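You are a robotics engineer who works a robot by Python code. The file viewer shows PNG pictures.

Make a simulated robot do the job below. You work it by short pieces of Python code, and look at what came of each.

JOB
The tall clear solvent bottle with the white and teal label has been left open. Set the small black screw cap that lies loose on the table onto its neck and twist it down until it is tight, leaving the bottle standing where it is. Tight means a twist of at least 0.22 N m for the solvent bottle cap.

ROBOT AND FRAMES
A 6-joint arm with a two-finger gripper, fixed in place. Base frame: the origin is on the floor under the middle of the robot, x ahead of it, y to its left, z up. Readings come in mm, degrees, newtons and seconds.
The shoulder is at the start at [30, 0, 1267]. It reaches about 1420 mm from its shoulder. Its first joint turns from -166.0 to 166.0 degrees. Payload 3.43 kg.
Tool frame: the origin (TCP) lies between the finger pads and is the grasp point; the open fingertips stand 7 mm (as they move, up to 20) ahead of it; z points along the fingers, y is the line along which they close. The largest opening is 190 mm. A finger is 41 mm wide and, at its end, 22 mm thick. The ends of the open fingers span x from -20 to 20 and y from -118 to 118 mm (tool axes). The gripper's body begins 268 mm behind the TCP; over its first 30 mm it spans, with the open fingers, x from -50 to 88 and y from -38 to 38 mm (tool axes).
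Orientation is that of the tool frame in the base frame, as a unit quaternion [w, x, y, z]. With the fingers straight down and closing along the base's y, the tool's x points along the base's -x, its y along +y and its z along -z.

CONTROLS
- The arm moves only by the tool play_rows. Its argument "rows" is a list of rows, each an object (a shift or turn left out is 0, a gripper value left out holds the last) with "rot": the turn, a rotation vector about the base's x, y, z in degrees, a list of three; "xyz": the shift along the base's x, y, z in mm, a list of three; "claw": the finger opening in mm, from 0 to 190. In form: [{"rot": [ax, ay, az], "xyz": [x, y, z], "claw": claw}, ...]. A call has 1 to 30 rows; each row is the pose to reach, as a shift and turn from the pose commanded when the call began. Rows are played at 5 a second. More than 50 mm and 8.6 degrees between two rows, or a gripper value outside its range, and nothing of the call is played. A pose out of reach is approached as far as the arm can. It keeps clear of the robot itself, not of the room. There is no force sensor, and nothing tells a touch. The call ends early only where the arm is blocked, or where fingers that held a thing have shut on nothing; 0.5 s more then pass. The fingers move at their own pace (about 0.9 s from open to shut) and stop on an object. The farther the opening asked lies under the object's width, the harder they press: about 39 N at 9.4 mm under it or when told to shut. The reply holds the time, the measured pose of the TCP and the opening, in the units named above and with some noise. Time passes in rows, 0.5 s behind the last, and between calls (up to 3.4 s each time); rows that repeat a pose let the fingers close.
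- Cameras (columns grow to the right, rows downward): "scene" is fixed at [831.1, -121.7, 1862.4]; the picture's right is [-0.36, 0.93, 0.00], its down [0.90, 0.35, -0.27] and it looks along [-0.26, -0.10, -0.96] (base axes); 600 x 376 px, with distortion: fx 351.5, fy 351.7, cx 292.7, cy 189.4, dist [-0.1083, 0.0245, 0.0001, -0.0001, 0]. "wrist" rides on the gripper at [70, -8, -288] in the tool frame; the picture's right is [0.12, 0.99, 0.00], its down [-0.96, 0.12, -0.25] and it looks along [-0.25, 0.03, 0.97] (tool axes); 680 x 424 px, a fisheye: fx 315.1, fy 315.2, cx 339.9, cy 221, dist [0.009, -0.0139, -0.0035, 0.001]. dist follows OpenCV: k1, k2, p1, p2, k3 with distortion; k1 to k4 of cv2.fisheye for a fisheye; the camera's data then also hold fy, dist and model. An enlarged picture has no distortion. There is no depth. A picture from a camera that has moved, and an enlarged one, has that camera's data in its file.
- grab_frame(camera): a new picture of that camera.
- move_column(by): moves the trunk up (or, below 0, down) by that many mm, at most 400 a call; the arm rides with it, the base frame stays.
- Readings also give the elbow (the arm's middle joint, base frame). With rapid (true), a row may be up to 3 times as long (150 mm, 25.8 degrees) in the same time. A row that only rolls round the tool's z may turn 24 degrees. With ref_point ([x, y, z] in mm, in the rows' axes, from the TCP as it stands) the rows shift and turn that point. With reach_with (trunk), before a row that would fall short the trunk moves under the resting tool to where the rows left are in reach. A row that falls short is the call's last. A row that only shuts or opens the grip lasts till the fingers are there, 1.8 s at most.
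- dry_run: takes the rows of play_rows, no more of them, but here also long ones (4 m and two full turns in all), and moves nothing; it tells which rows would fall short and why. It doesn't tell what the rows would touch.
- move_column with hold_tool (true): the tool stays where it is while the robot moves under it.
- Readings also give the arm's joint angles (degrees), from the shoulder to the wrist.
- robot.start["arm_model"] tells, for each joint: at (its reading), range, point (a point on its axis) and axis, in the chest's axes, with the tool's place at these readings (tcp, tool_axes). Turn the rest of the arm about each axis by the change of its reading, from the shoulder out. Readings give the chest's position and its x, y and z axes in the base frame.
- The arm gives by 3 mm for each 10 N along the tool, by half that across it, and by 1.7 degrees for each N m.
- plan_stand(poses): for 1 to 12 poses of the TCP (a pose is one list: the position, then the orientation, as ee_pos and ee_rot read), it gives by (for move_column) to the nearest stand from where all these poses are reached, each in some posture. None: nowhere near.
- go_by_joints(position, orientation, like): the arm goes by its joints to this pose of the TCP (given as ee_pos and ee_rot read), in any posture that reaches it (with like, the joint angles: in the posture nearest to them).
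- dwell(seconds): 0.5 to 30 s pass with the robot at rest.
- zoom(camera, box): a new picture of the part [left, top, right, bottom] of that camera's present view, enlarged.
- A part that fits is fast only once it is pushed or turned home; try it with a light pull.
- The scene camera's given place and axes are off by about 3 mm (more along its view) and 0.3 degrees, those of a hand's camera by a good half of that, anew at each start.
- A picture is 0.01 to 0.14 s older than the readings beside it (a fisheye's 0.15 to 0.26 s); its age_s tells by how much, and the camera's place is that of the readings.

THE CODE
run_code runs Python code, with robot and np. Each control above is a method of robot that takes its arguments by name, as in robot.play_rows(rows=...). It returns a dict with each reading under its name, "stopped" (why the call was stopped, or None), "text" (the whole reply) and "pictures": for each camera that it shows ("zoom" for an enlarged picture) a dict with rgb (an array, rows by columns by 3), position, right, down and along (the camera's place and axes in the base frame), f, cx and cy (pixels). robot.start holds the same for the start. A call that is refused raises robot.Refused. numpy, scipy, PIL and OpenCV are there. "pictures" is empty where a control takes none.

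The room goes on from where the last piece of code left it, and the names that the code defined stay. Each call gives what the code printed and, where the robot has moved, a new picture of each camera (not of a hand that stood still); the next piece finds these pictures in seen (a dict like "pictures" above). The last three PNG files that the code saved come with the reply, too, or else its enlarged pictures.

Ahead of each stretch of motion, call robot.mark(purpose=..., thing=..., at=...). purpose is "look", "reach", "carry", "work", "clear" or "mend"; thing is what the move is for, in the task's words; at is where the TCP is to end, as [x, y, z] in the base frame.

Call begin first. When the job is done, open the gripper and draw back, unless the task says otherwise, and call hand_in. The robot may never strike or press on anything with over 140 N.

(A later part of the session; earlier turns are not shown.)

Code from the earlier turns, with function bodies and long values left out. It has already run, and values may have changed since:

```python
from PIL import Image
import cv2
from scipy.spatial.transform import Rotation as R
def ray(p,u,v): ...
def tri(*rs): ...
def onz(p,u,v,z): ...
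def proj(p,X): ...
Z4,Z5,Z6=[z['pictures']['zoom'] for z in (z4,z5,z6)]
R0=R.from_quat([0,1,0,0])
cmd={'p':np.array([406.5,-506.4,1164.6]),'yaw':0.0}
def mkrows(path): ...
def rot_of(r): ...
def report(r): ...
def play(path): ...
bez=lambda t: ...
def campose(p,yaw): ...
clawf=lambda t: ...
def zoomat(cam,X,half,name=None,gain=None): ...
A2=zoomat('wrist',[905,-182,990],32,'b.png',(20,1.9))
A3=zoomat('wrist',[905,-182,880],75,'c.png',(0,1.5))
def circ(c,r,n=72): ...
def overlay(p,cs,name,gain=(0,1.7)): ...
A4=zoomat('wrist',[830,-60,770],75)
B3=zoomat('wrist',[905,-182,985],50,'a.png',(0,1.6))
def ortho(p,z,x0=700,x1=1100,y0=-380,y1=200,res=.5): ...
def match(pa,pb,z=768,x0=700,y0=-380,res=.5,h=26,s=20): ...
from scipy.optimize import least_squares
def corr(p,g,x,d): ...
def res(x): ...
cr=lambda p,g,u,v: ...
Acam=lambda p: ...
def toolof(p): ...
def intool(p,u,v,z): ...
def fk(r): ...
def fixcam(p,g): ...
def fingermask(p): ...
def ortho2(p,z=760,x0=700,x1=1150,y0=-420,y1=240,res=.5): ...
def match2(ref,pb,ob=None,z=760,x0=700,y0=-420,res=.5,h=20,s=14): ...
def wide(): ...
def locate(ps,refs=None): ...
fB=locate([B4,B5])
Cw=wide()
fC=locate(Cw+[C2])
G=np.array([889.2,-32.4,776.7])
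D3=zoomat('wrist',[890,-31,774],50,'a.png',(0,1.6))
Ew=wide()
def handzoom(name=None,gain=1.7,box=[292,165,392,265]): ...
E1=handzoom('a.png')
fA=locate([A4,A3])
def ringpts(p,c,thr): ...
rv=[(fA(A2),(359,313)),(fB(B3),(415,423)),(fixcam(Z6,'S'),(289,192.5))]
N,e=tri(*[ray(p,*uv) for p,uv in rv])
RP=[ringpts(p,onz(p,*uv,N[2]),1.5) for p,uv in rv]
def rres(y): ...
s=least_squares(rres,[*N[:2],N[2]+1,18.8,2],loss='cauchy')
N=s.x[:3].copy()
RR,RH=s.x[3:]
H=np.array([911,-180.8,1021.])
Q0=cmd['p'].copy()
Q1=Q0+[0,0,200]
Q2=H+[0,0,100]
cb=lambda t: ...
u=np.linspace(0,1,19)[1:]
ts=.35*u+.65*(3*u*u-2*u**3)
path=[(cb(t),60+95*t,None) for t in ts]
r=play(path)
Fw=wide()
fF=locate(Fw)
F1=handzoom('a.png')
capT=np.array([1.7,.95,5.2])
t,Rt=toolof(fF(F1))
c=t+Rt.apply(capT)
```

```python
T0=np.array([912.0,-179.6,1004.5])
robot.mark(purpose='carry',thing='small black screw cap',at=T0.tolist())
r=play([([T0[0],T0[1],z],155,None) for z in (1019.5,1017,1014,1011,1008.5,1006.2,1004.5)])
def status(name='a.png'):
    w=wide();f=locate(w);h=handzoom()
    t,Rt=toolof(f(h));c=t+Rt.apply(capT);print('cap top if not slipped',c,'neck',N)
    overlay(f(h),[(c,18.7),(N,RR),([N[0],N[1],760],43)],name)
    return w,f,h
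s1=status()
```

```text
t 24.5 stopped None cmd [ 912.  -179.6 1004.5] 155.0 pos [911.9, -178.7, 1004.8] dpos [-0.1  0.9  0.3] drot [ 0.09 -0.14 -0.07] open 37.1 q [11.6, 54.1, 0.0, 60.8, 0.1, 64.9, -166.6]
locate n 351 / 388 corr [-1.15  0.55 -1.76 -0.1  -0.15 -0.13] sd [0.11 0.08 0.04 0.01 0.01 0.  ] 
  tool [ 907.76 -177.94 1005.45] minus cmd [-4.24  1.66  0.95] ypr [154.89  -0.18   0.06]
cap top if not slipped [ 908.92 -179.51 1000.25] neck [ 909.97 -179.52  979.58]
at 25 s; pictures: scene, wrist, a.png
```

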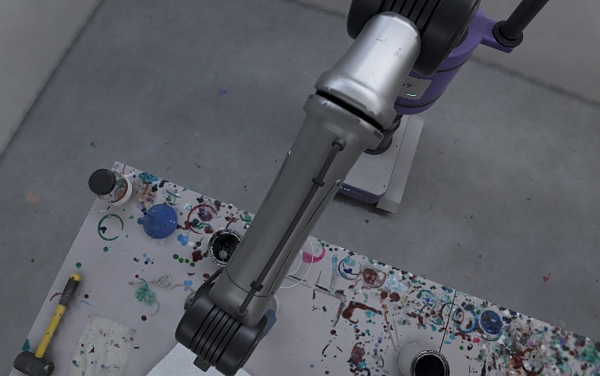

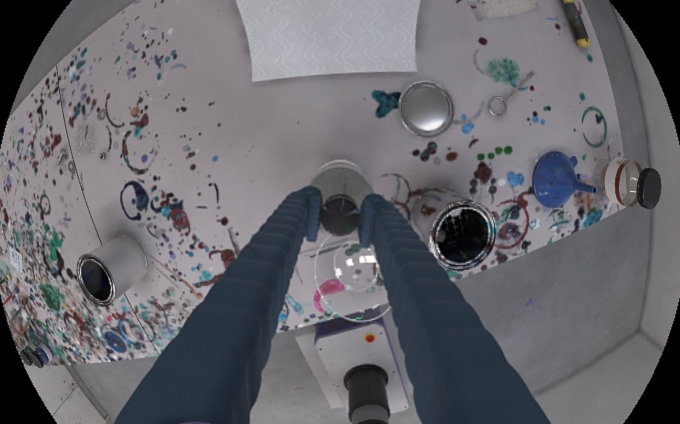

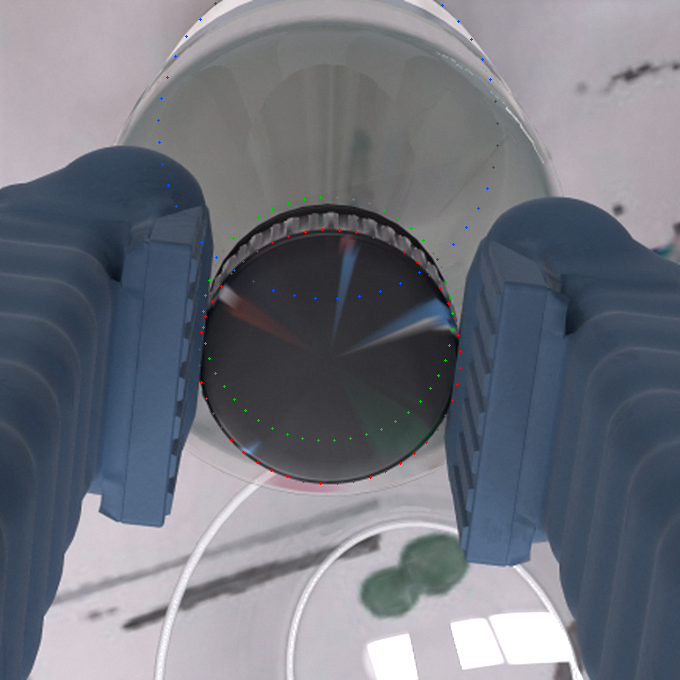

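```python
AX=np.array([912.6,-179.7])
def tw(yaw,z,claw=None):
    off=lambda a:(R.from_euler('z',a,degrees=True)*R0).apply([-.7,.4,0])[:2]
    xy=AX+off(155)-off(yaw)
    return ([xy[0],xy[1],z],yaw,claw)
robot.mark(purpose='work',thing='small black screw cap',at=[912.6,-179.7,999])
r=play([tw(155,1002.5),tw(155,1001),tw(150,1000.5),tw(140,1000.3),tw(127,1000.1),tw(112,1000),tw(97,999.9),tw(82,999.8),tw(70,999.7),tw(65,999.7)])
s2=status()
G1=zoomat('wrist',[N[0],N[1],860],62,'b.png',(0,1.5))
```

```text
t 26.9 stopped None cmd [ 911.86 -180.57  999.7 ] 65.0 pos [911.0, -179.9, 1005.1] dpos [-0.86  0.67  5.4 ] drot [ 0.19  0.12 -0.07] open 37.1 q [11.6, 54.5, 0.0, 60.1, 0.1, 65.5, -76.7]
locate n 239 / 266 corr [ 2.39 -1.24 -0.98  0.04 -0.1   1.86] sd [0.17 0.2  0.09 0.02 0.02 0.  ] 
  tool [ 911.94 -178.35 1003.99] minus cmd [0.08 2.22 4.29] ypr [66.99  0.02  0.22]
cap top if not slipped [ 910.4  -179.53  998.78] neck [ 909.97 -179.52  979.58]
b.png f 1659.8 X at [338.76 349.57]
at 27 s; pictures: scene, wrist, a.png, b.png
```

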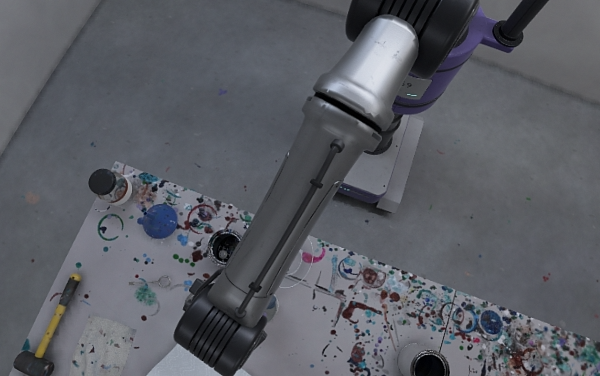

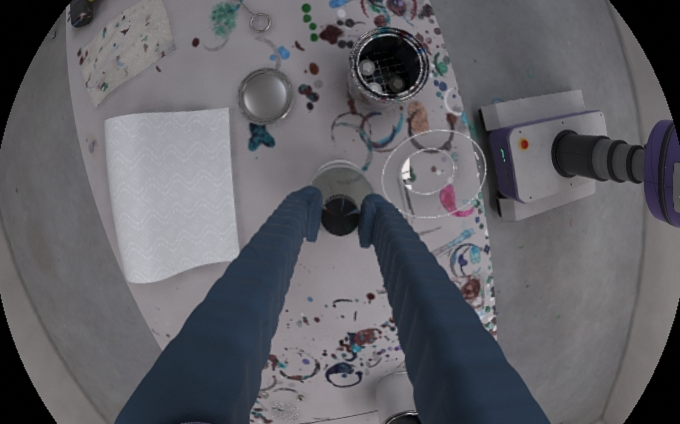

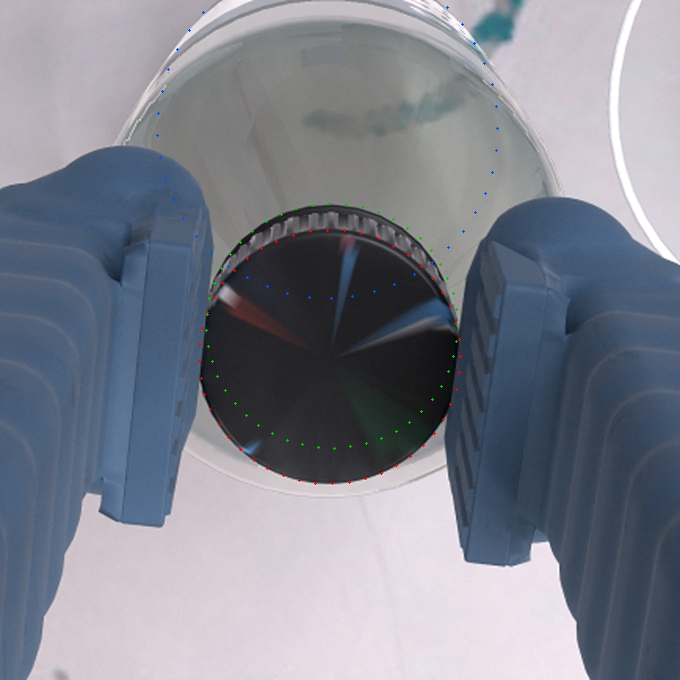

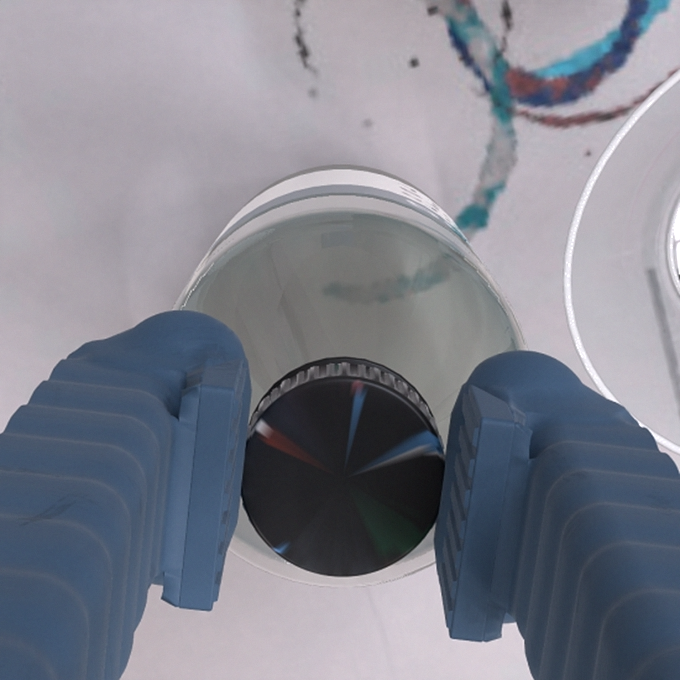

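```python
def unwrap(p,c=None,rad=43,a0=60,a1=300):
    c=N if c is None else c
    a=np.radians(np.arange(a0,a1,.25));z=np.arange(930,760,-1.)
    Z,A=np.meshgrid(z,a,indexing='ij')
    uv=proj(p,np.stack([c[0]+rad*np.cos(A).ravel(),c[1]+rad*np.sin(A).ravel(),Z.ravel()],1)).reshape(Z.shape+(2,)).astype(np.float32)
    im=np.clip(cv2.remap(p['rgb'],uv[...,0],uv[...,1],cv2.INTER_CUBIC)*1.4,0,255).astype(np.uint8)
    for d in range(a0,a1,10):
        cv2.line(im,((d-a0)*4,0),((d-a0)*4,8),(255,0,0));cv2.putText(im,str(d),((d-a0)*4-10,20),0,.33,(255,0,0))
    return im
U0=unwrap(fA(A3));U1=unwrap(s2[1](G1))
Image.fromarray(np.vstack([U0,U1])).save('a.png')
```

```text
at 27 s; pictures: a.png
```

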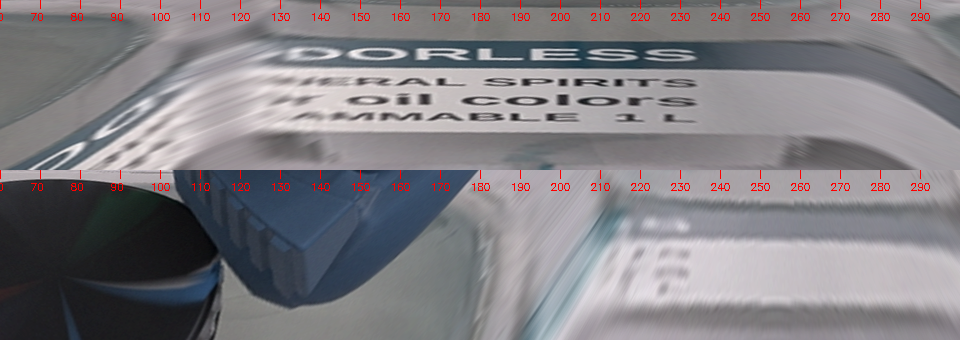

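```python
ys=[58,45,30,15,0,-15,-30,-45,-58,-67,-70]
r=play([tw(a,999.7-(65-a)/135*1.6) for a in ys])
s3=status()
G2=zoomat('wrist',[N[0],N[1],860],62,'b.png',(0,1.5))
Image.fromarray(np.vstack([U0,unwrap(fC(Cw[0])),unwrap(s3[1](G2))])).save('c.png')
```

```text
t 29.4 stopped None cmd [ 911.18 -179.25  998.1 ] -70.0 pos [911.8, -178.7, 1002.9] dpos [0.62 0.55 4.8 ] drot [ 0.09 -0.07 -0.05] open 37.1 q [11.5, 54.4, 0.0, 60.7, 0.1, 64.9, 58.5]
locate n 378 / 439 corr [-3.9  -2.78 -0.22  0.1  -0.18  1.25] sd [0.15 0.16 0.04 0.02 0.02 0.  ] 
  tool [ 909.73 -181.98 1003.  ] minus cmd [-1.45 -2.74  4.9 ] ypr [-68.78  -0.18   0.08]
cap top if not slipped [ 910.02 -180.05  997.81] neck [ 909.97 -179.52  979.58]
b.png f 1661.6 X at [339.75 347.94]
at 29 s; pictures: scene, wrist, a.png, b.png, c.png
```

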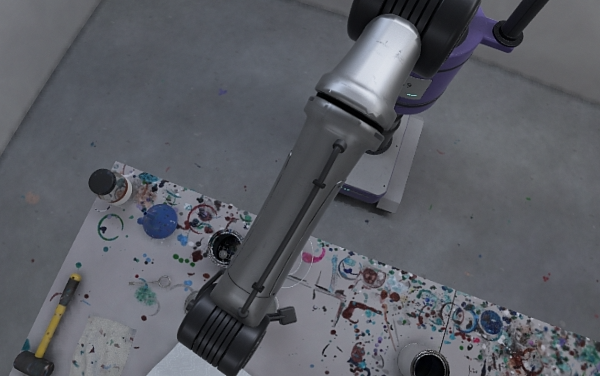

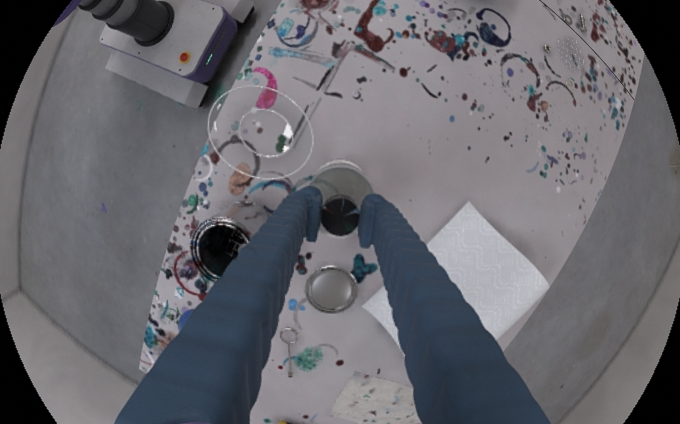

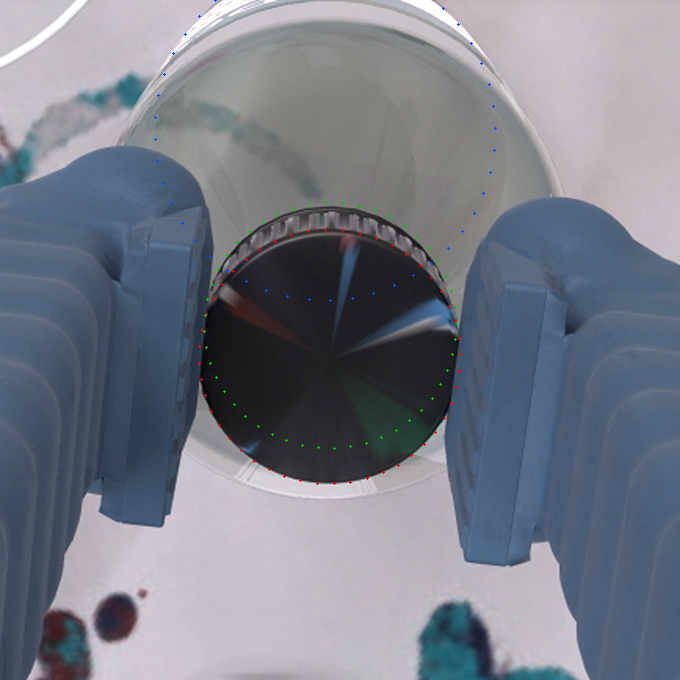

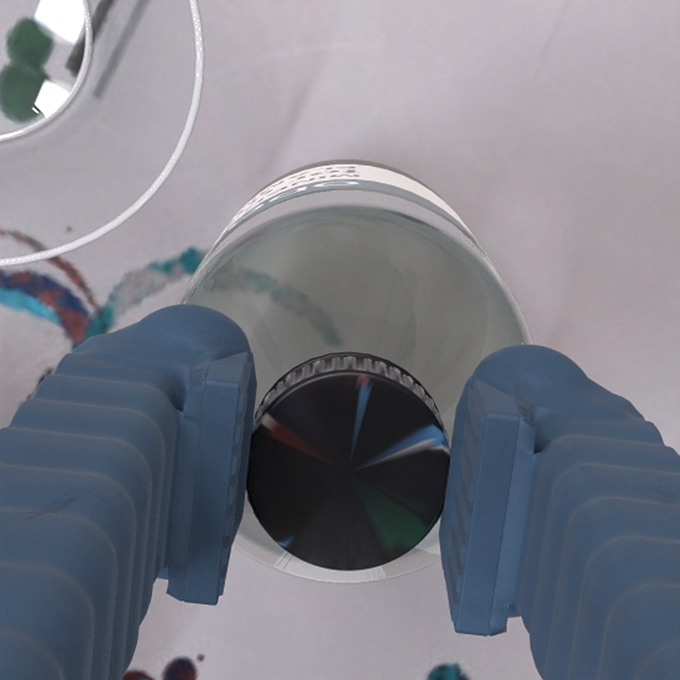

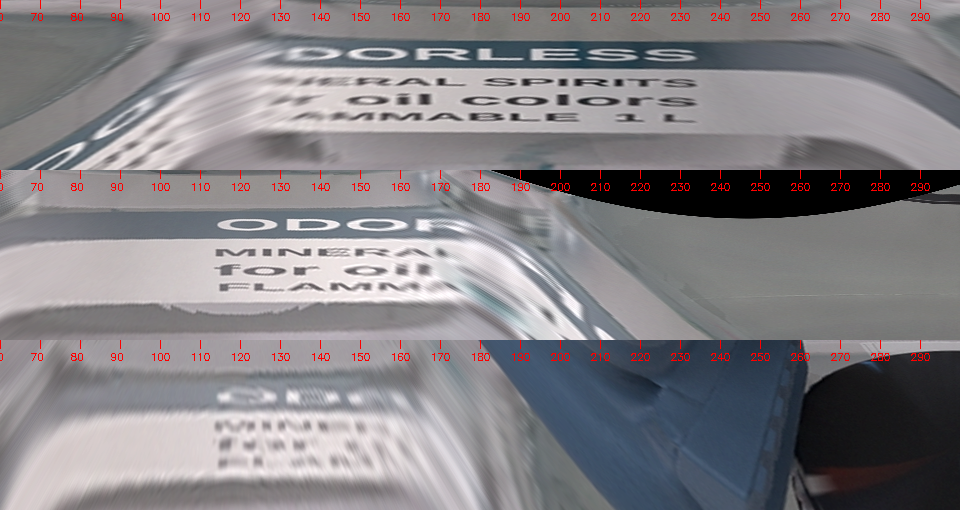

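```python
def lag(r):
    e=(rot_of(r)*(R.from_euler('z',cmd['yaw'],degrees=True)*R0).inv()).as_rotvec(degrees=True)
    return e[2]
zz=lambda a:998.1+(a+70)/360*2.7
for seg in ([-78,-90,-103,-115,-120],[-131,-141],[-152,-162],[-172,-182]):
    r=play([tw(a,zz(a)) for a in seg])
    if lag(r)>.2 or r['stopped'] or abs(r['opening']-37.1)>.5:break
s4=status()
G3=zoomat('wrist',[N[0],N[1],860],62,'b.png',(0,1.5))
Image.fromarray(np.vstack([unwrap(p,a0=-60,a1=180) for p in (fC(Cw[0]),s1[1](s1[0][0]),s1[1](s1[0][1]),s4[1](G3))])).save('c.png')
```

```text
t 30.7 stopped None cmd [ 911.8  -178.96  997.73] -120.0 pos [910.8, -179.2, 1004.2] dpos [-1.   -0.24  6.48] drot [-0.06  0.1   0.26] open 37.1 q [11.4, 54.4, 0.0, 60.7, -0.1, 64.9, 108.4]
locate n 181 / 202 corr [-2.37 -3.26 -1.33  0.24 -0.06  1.83] sd [0.3  0.25 0.05 0.03 0.03 0.01] 
  tool [ 908.81 -182.89 1002.  ] minus cmd [-2.99 -3.93  4.28] ypr [-118.05    0.04    0.07]
cap top if not slipped [ 910.45 -181.83  996.8 ] neck [ 909.97 -179.52  979.58]
b.png f 1661.6 X at [340.85 347.97]
at 31 s; pictures: scene, wrist, a.png, b.png, c.png
```

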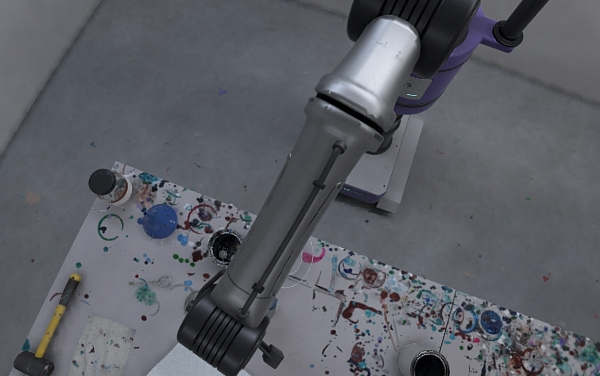

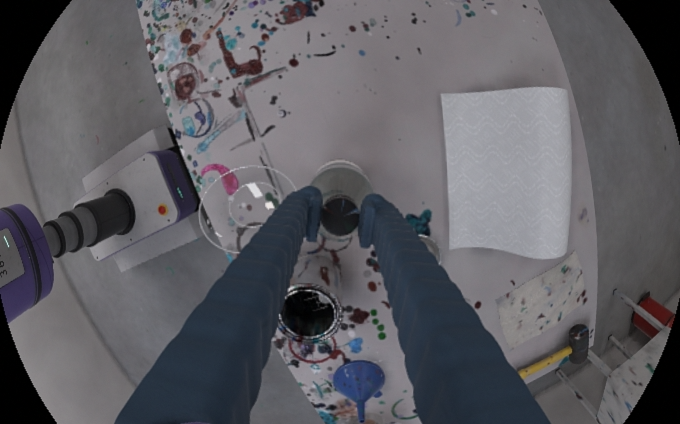

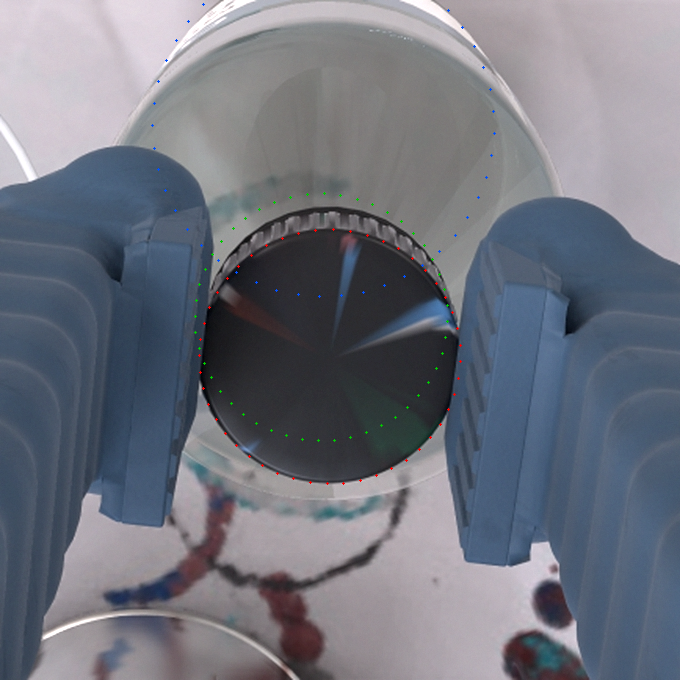

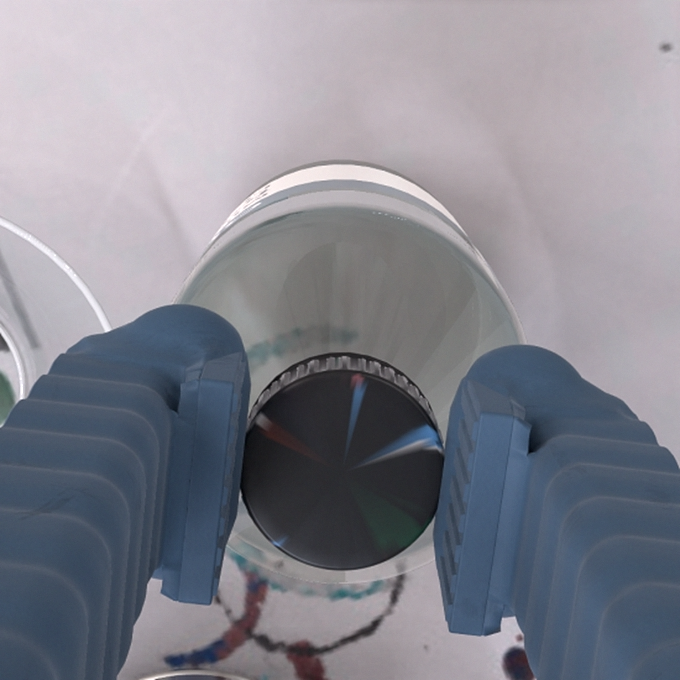

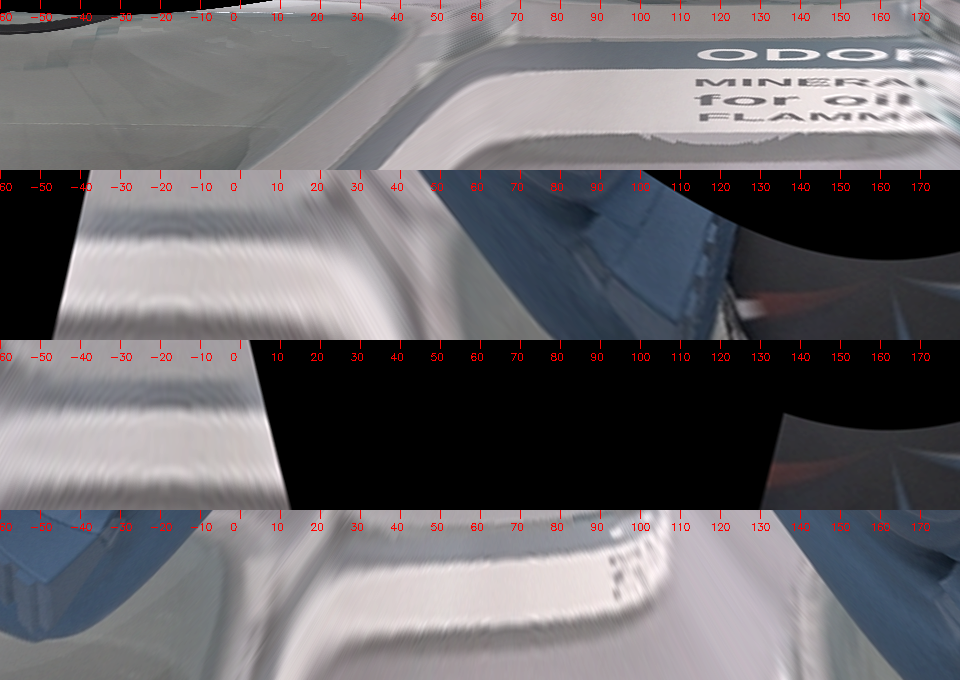

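```python
robot.mark(purpose='work',thing='small black screw cap',at=[911.8,-179,1001])
r=play([tw(-120,z,25) for z in (997.5,997,996,994.5,993,991.5,990.5,990)])
def label(s,name='c.png'):
    t,Rt=toolof(s[1](s[2]));c=t+Rt.apply(capT)
    g=robot.zoom(camera='wrist',box=[300,140,384,224])['pictures']['zoom']
    Image.fromarray(np.vstack([unwrap(fC(Cw[0]),a0=-60,a1=180),unwrap(s[1](g),c=c,a0=-60,a1=180),unwrap(s[1](g),a0=-60,a1=180)])).save(name)
    return g
s5=status();g5=label(s5)
```

```text
t 32.6 stopped None cmd [ 911.8  -178.96  990.  ] -120.0 pos [910.8, -179.1, 1004.2] dpos [-1.   -0.14 14.2 ] drot [ 0.04  0.16 -0.1 ] open 37.1 q [11.4, 54.6, 0.0, 60.4, -0.1, 65.0, 108.7]
locate n 509 / 556 corr [-1.4  -2.46 -0.86  0.06 -0.16  0.06] sd [0.11 0.08 0.03 0.01 0.01 0.  ] 
  tool [ 908.14 -182.07 1002.51] minus cmd [-3.66 -3.11 12.51] ypr [-120.21   -0.08   -0.09]
cap top if not slipped [ 909.82 -181.08  997.31] neck [ 909.97 -179.52  979.58]
at 33 s; pictures: scene, wrist, a.png, c.png
```

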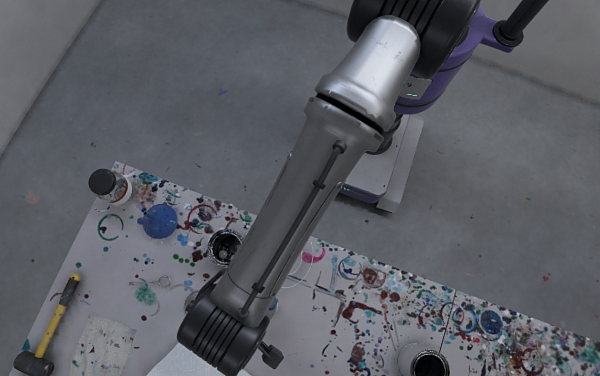

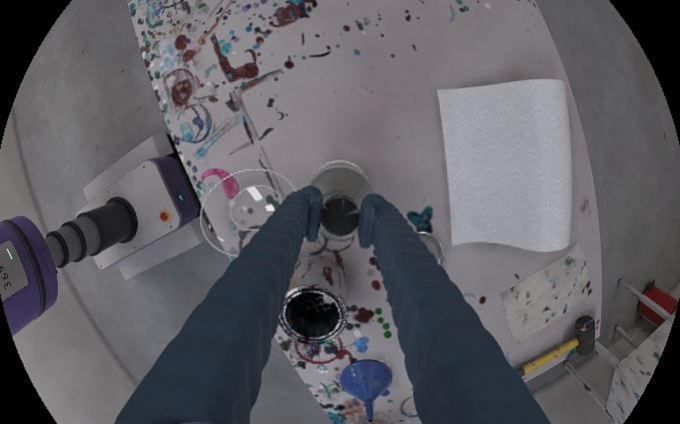

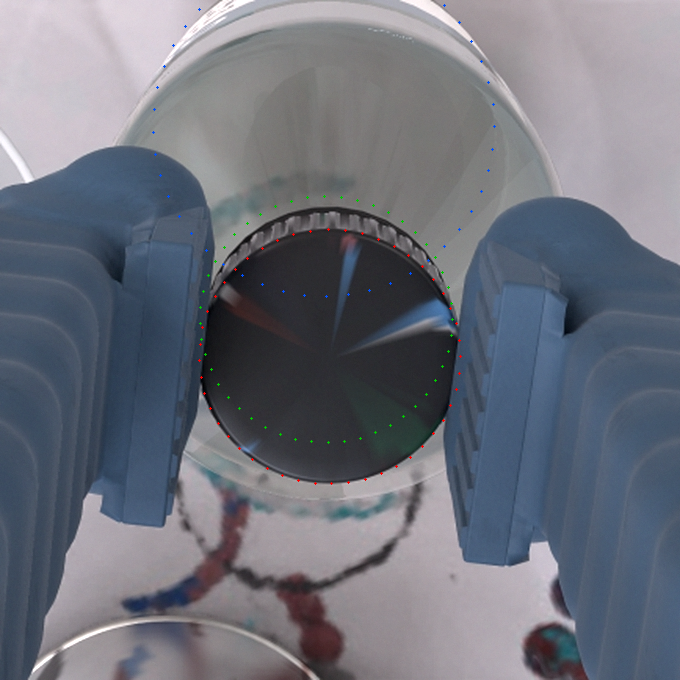

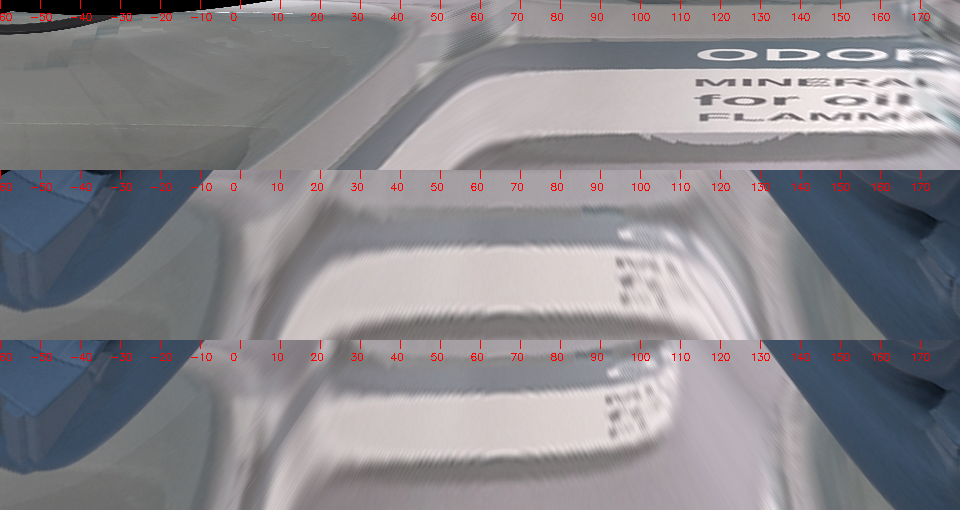

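```python
r=play([tw(-120.5,988.7),tw(-122,988.3),tw(-124,988.2)])
s6=status();g6=label(s6)
Image.fromarray(np.clip(np.vstack([g5['rgb'][100:440],g6['rgb'][100:440]])*1.5,0,255).astype(np.uint8)).save('b.png')
```

```text
t 33.5 stopped None cmd [ 911.86 -178.96  988.2 ] -124.0 pos [910.8, -179.3, 1004.1] dpos [-1.06 -0.34 15.9 ] drot [-0.15  0.05  0.56] open 37.1 q [11.4, 54.6, 0.0, 60.5, -0.1, 64.9, 112.0]
locate n 193 / 225 corr [-2.08 -2.14 -0.79 -0.04  0.07  1.38] sd [0.26 0.23 0.04 0.02 0.03 0.01] 
  tool [ 908.61 -182.41 1001.92] minus cmd [-3.25 -3.45 13.72] ypr [-122.03   -0.03   -0.02]
cap top if not slipped [ 910.32 -181.48  996.72] neck [ 909.97 -179.52  979.58]
at 33 s; pictures: scene, wrist, a.png, c.png, b.png
```

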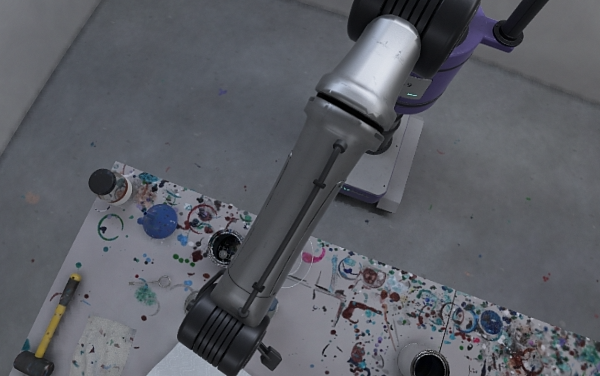

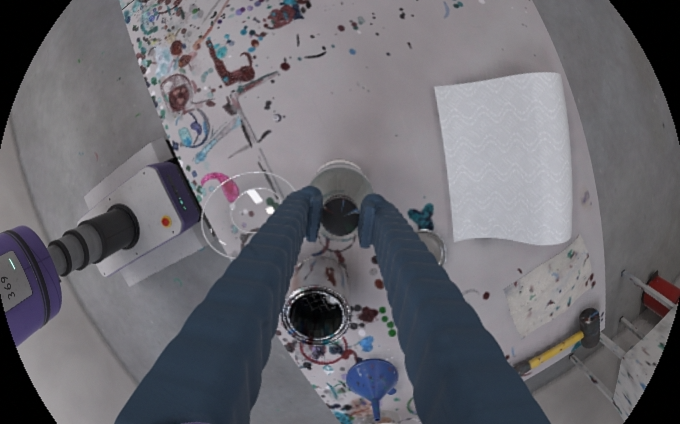

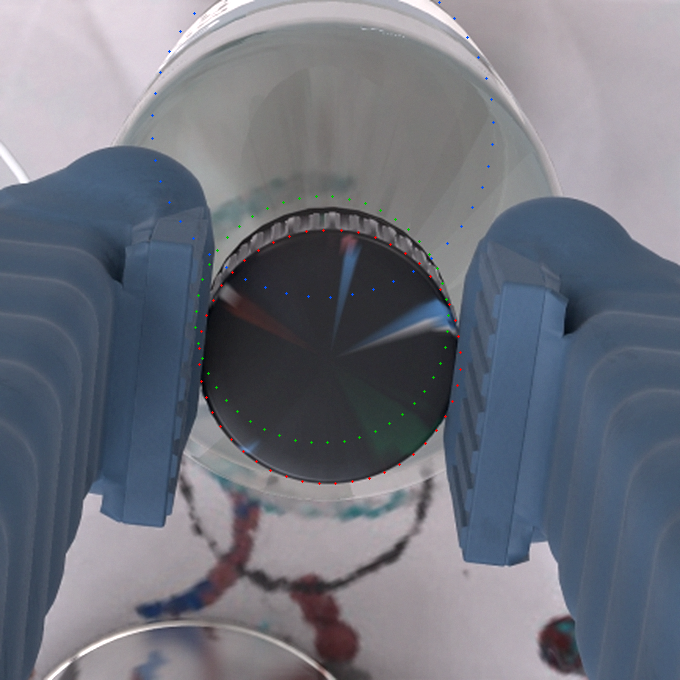

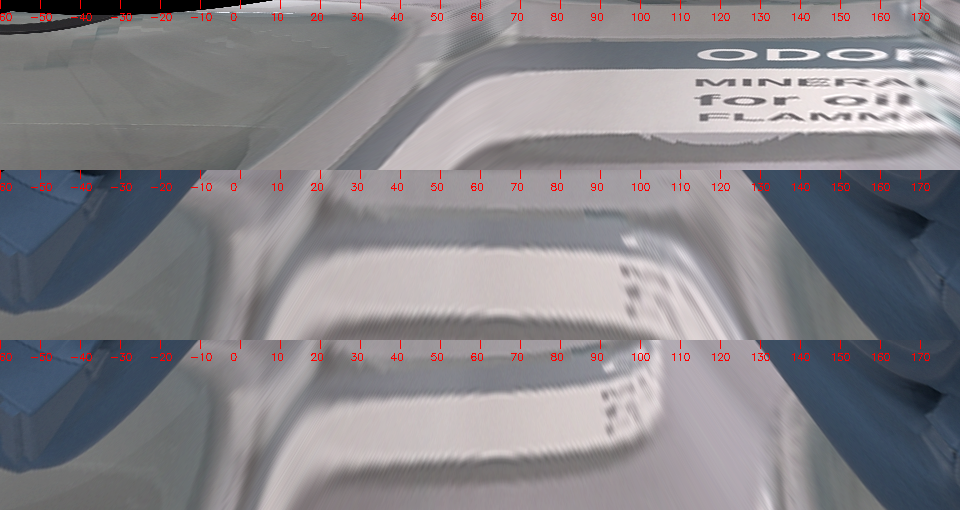

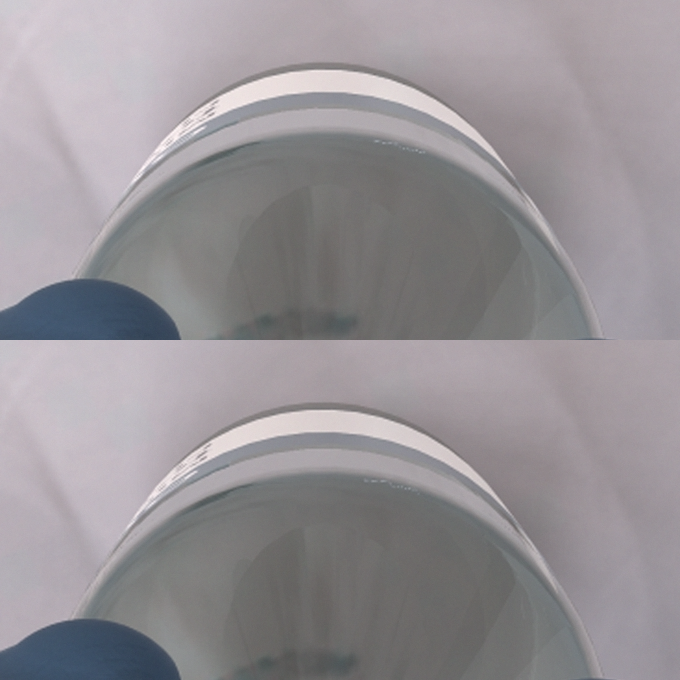

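```python
s7=status();g7=label(s7)
Image.fromarray(np.clip(np.vstack([g5['rgb'][140:340,80:400],g6['rgb'][140:340,80:400],g7['rgb'][140:340,80:400]])*1.5,0,255).astype(np.uint8)).resize((640,1200),Image.BICUBIC).save('b.png')
print(g7['age_s'],robot.grab_frame(camera='wrist')['taken'])
```

```text
locate n 192 / 226 corr [-1.9  -1.9  -0.77 -0.06  0.09  1.38] sd [0.26 0.23 0.04 0.02 0.03 0.01] 
  tool [ 908.71 -182.3  1001.97] minus cmd [-3.15 -3.34 13.77] ypr [-122.03   -0.01   -0.04]
cap top if not slipped [ 910.41 -181.36  996.77] neck [ 909.97 -179.52  979.58]
0.194
at 33 s; pictures: a.png, c.png, b.png
```

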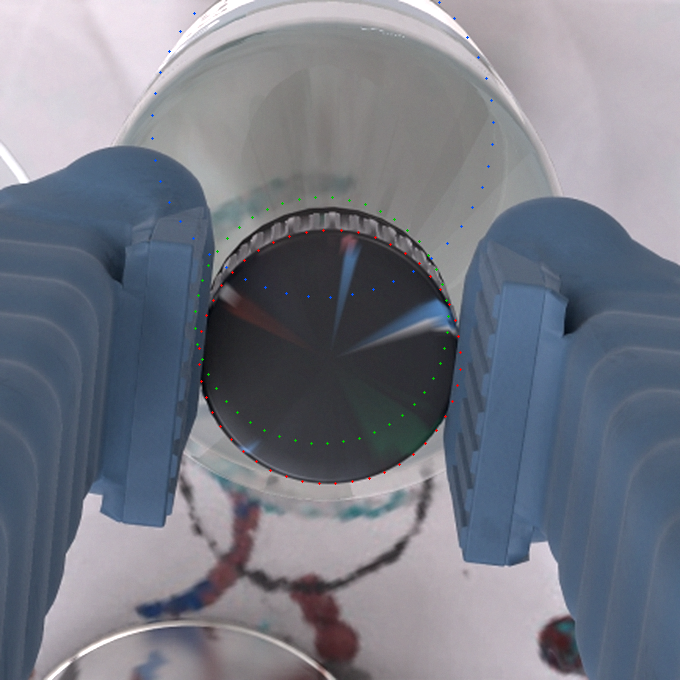

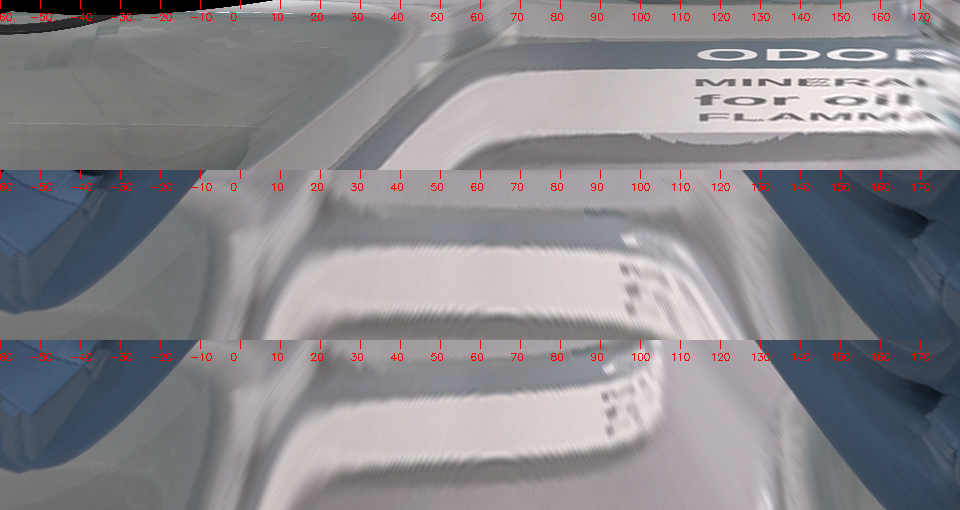

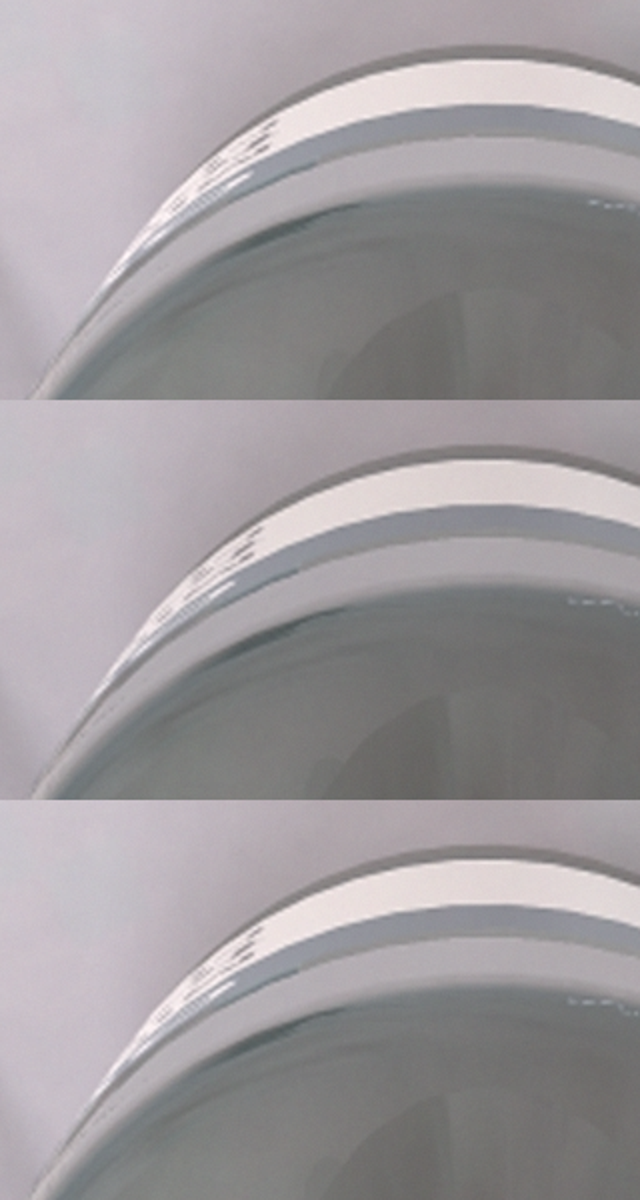

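```python
r=robot.dwell(seconds=.5);report(r)
s7=status();g7=label(s7)
def strip(*gs):Image.fromarray(np.clip(np.vstack([g['rgb'][140:340,80:480] for g in gs])*1.5,0,255).astype(np.uint8)).resize((800,400*len(gs)),Image.BICUBIC).save('b.png')
strip(g5,g6,g7)
```

```text
t 34.0 stopped None cmd [ 911.86 -178.96  988.2 ] -124.0 pos [910.8, -179.2, 1004.1] dpos [-1.06 -0.24 15.9 ] drot [-0.15  0.05  0.46] open 37.1 q [11.4, 54.6, 0.0, 60.5, -0.1, 64.9, 112.1]
locate n 497 / 554 corr [-1.81 -1.96 -0.09 -0.15 -0.07 -0.02] sd [0.11 0.08 0.04 0.01 0.01 0.  ] 
  tool [ 907.96 -182.   1002.66] minus cmd [-3.89 -3.03 14.46] ypr [-123.54   -0.19   -0.14]
cap top if not slipped [ 909.71 -181.12  997.46] neck [ 909.97 -179.52  979.58]
at 34 s; pictures: scene, wrist, a.png, c.png, b.png
```

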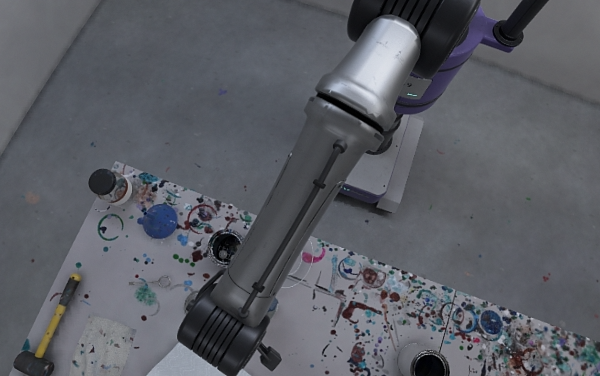

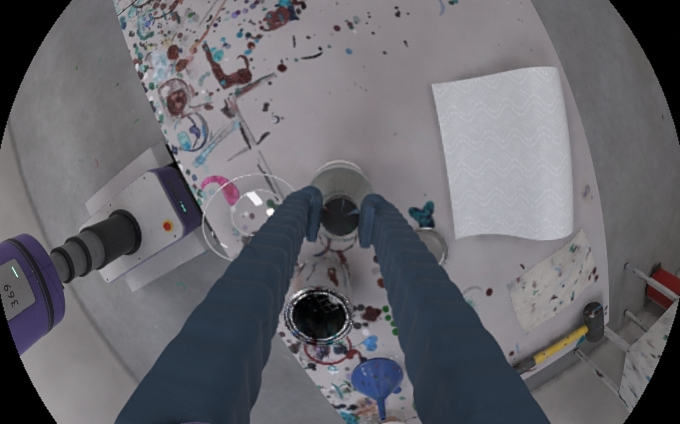

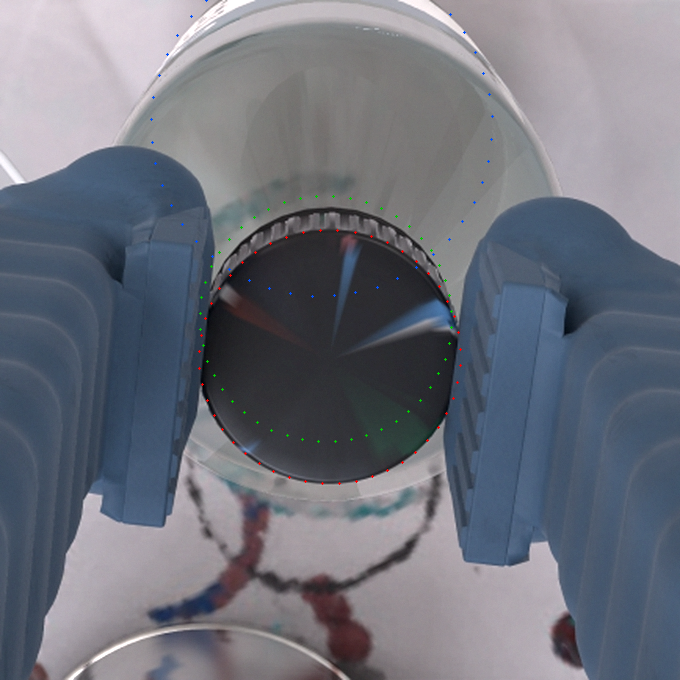

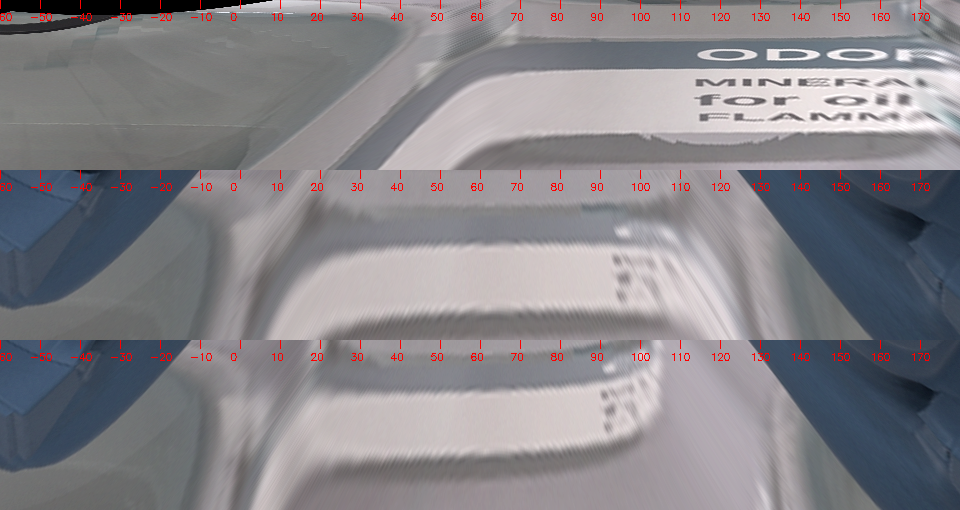

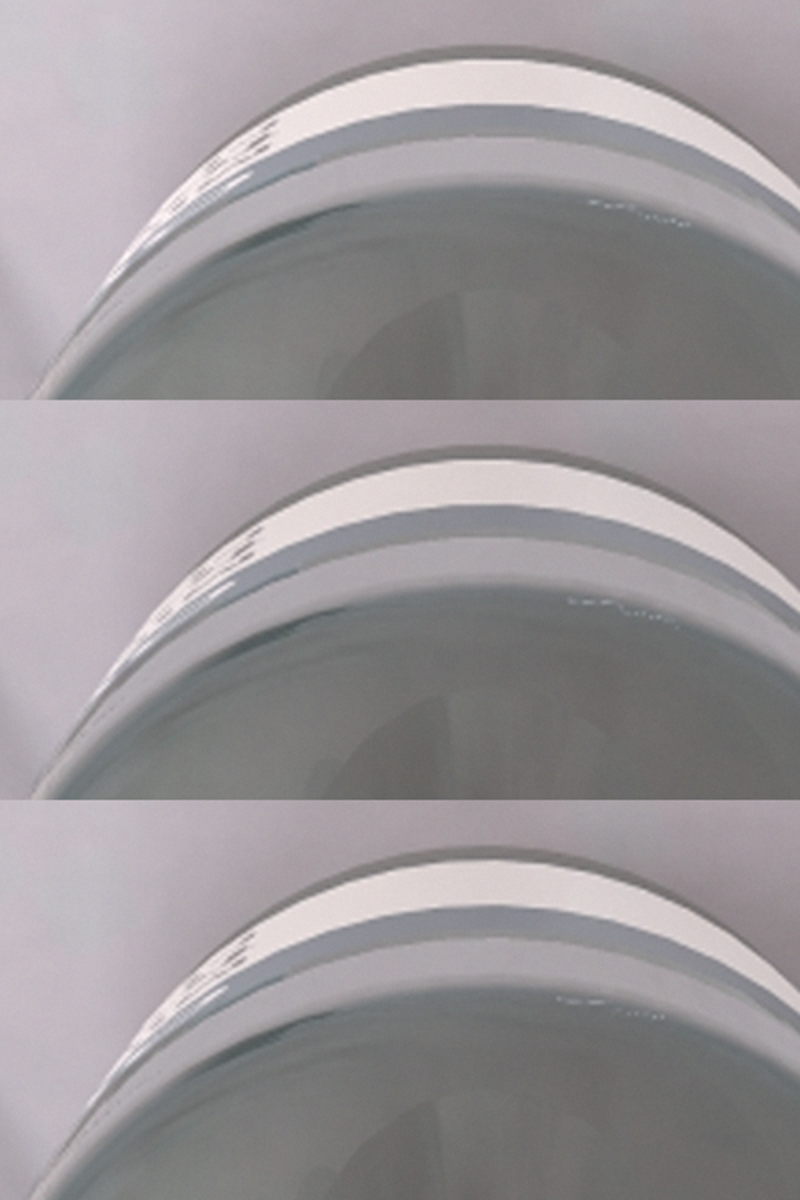

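```python
r=play([tw(-125.5,988.2),tw(-126.7,988.2),tw(-127,988.2),tw(-127.05,988.2)])
s8=status();g8=label(s8);strip(g5,g7,g8)
```

```text
t 34.9 stopped None cmd [ 911.9  -178.97  988.2 ] -127.05 pos [910.9, -179.2, 1004.1] dpos [-1.   -0.23 15.9 ] drot [-0.15  0.05  0.54] open 37.1 q [11.4, 54.6, 0.0, 60.4, -0.2, 64.9, 115.2]
locate n 496 / 553 corr [-2.05 -0.69  0.84 -0.05 -0.13  0.21] sd [0.11 0.09 0.04 0.01 0.01 0.  ] 
  tool [ 907.96 -181.79 1002.66] minus cmd [-3.94 -2.83 14.46] ypr [-126.28   -0.17   -0.2 ]
cap top if not slipped [ 909.75 -181.    997.46] neck [ 909.97 -179.52  979.58]
at 35 s; pictures: scene, wrist, a.png, c.png, b.png
```

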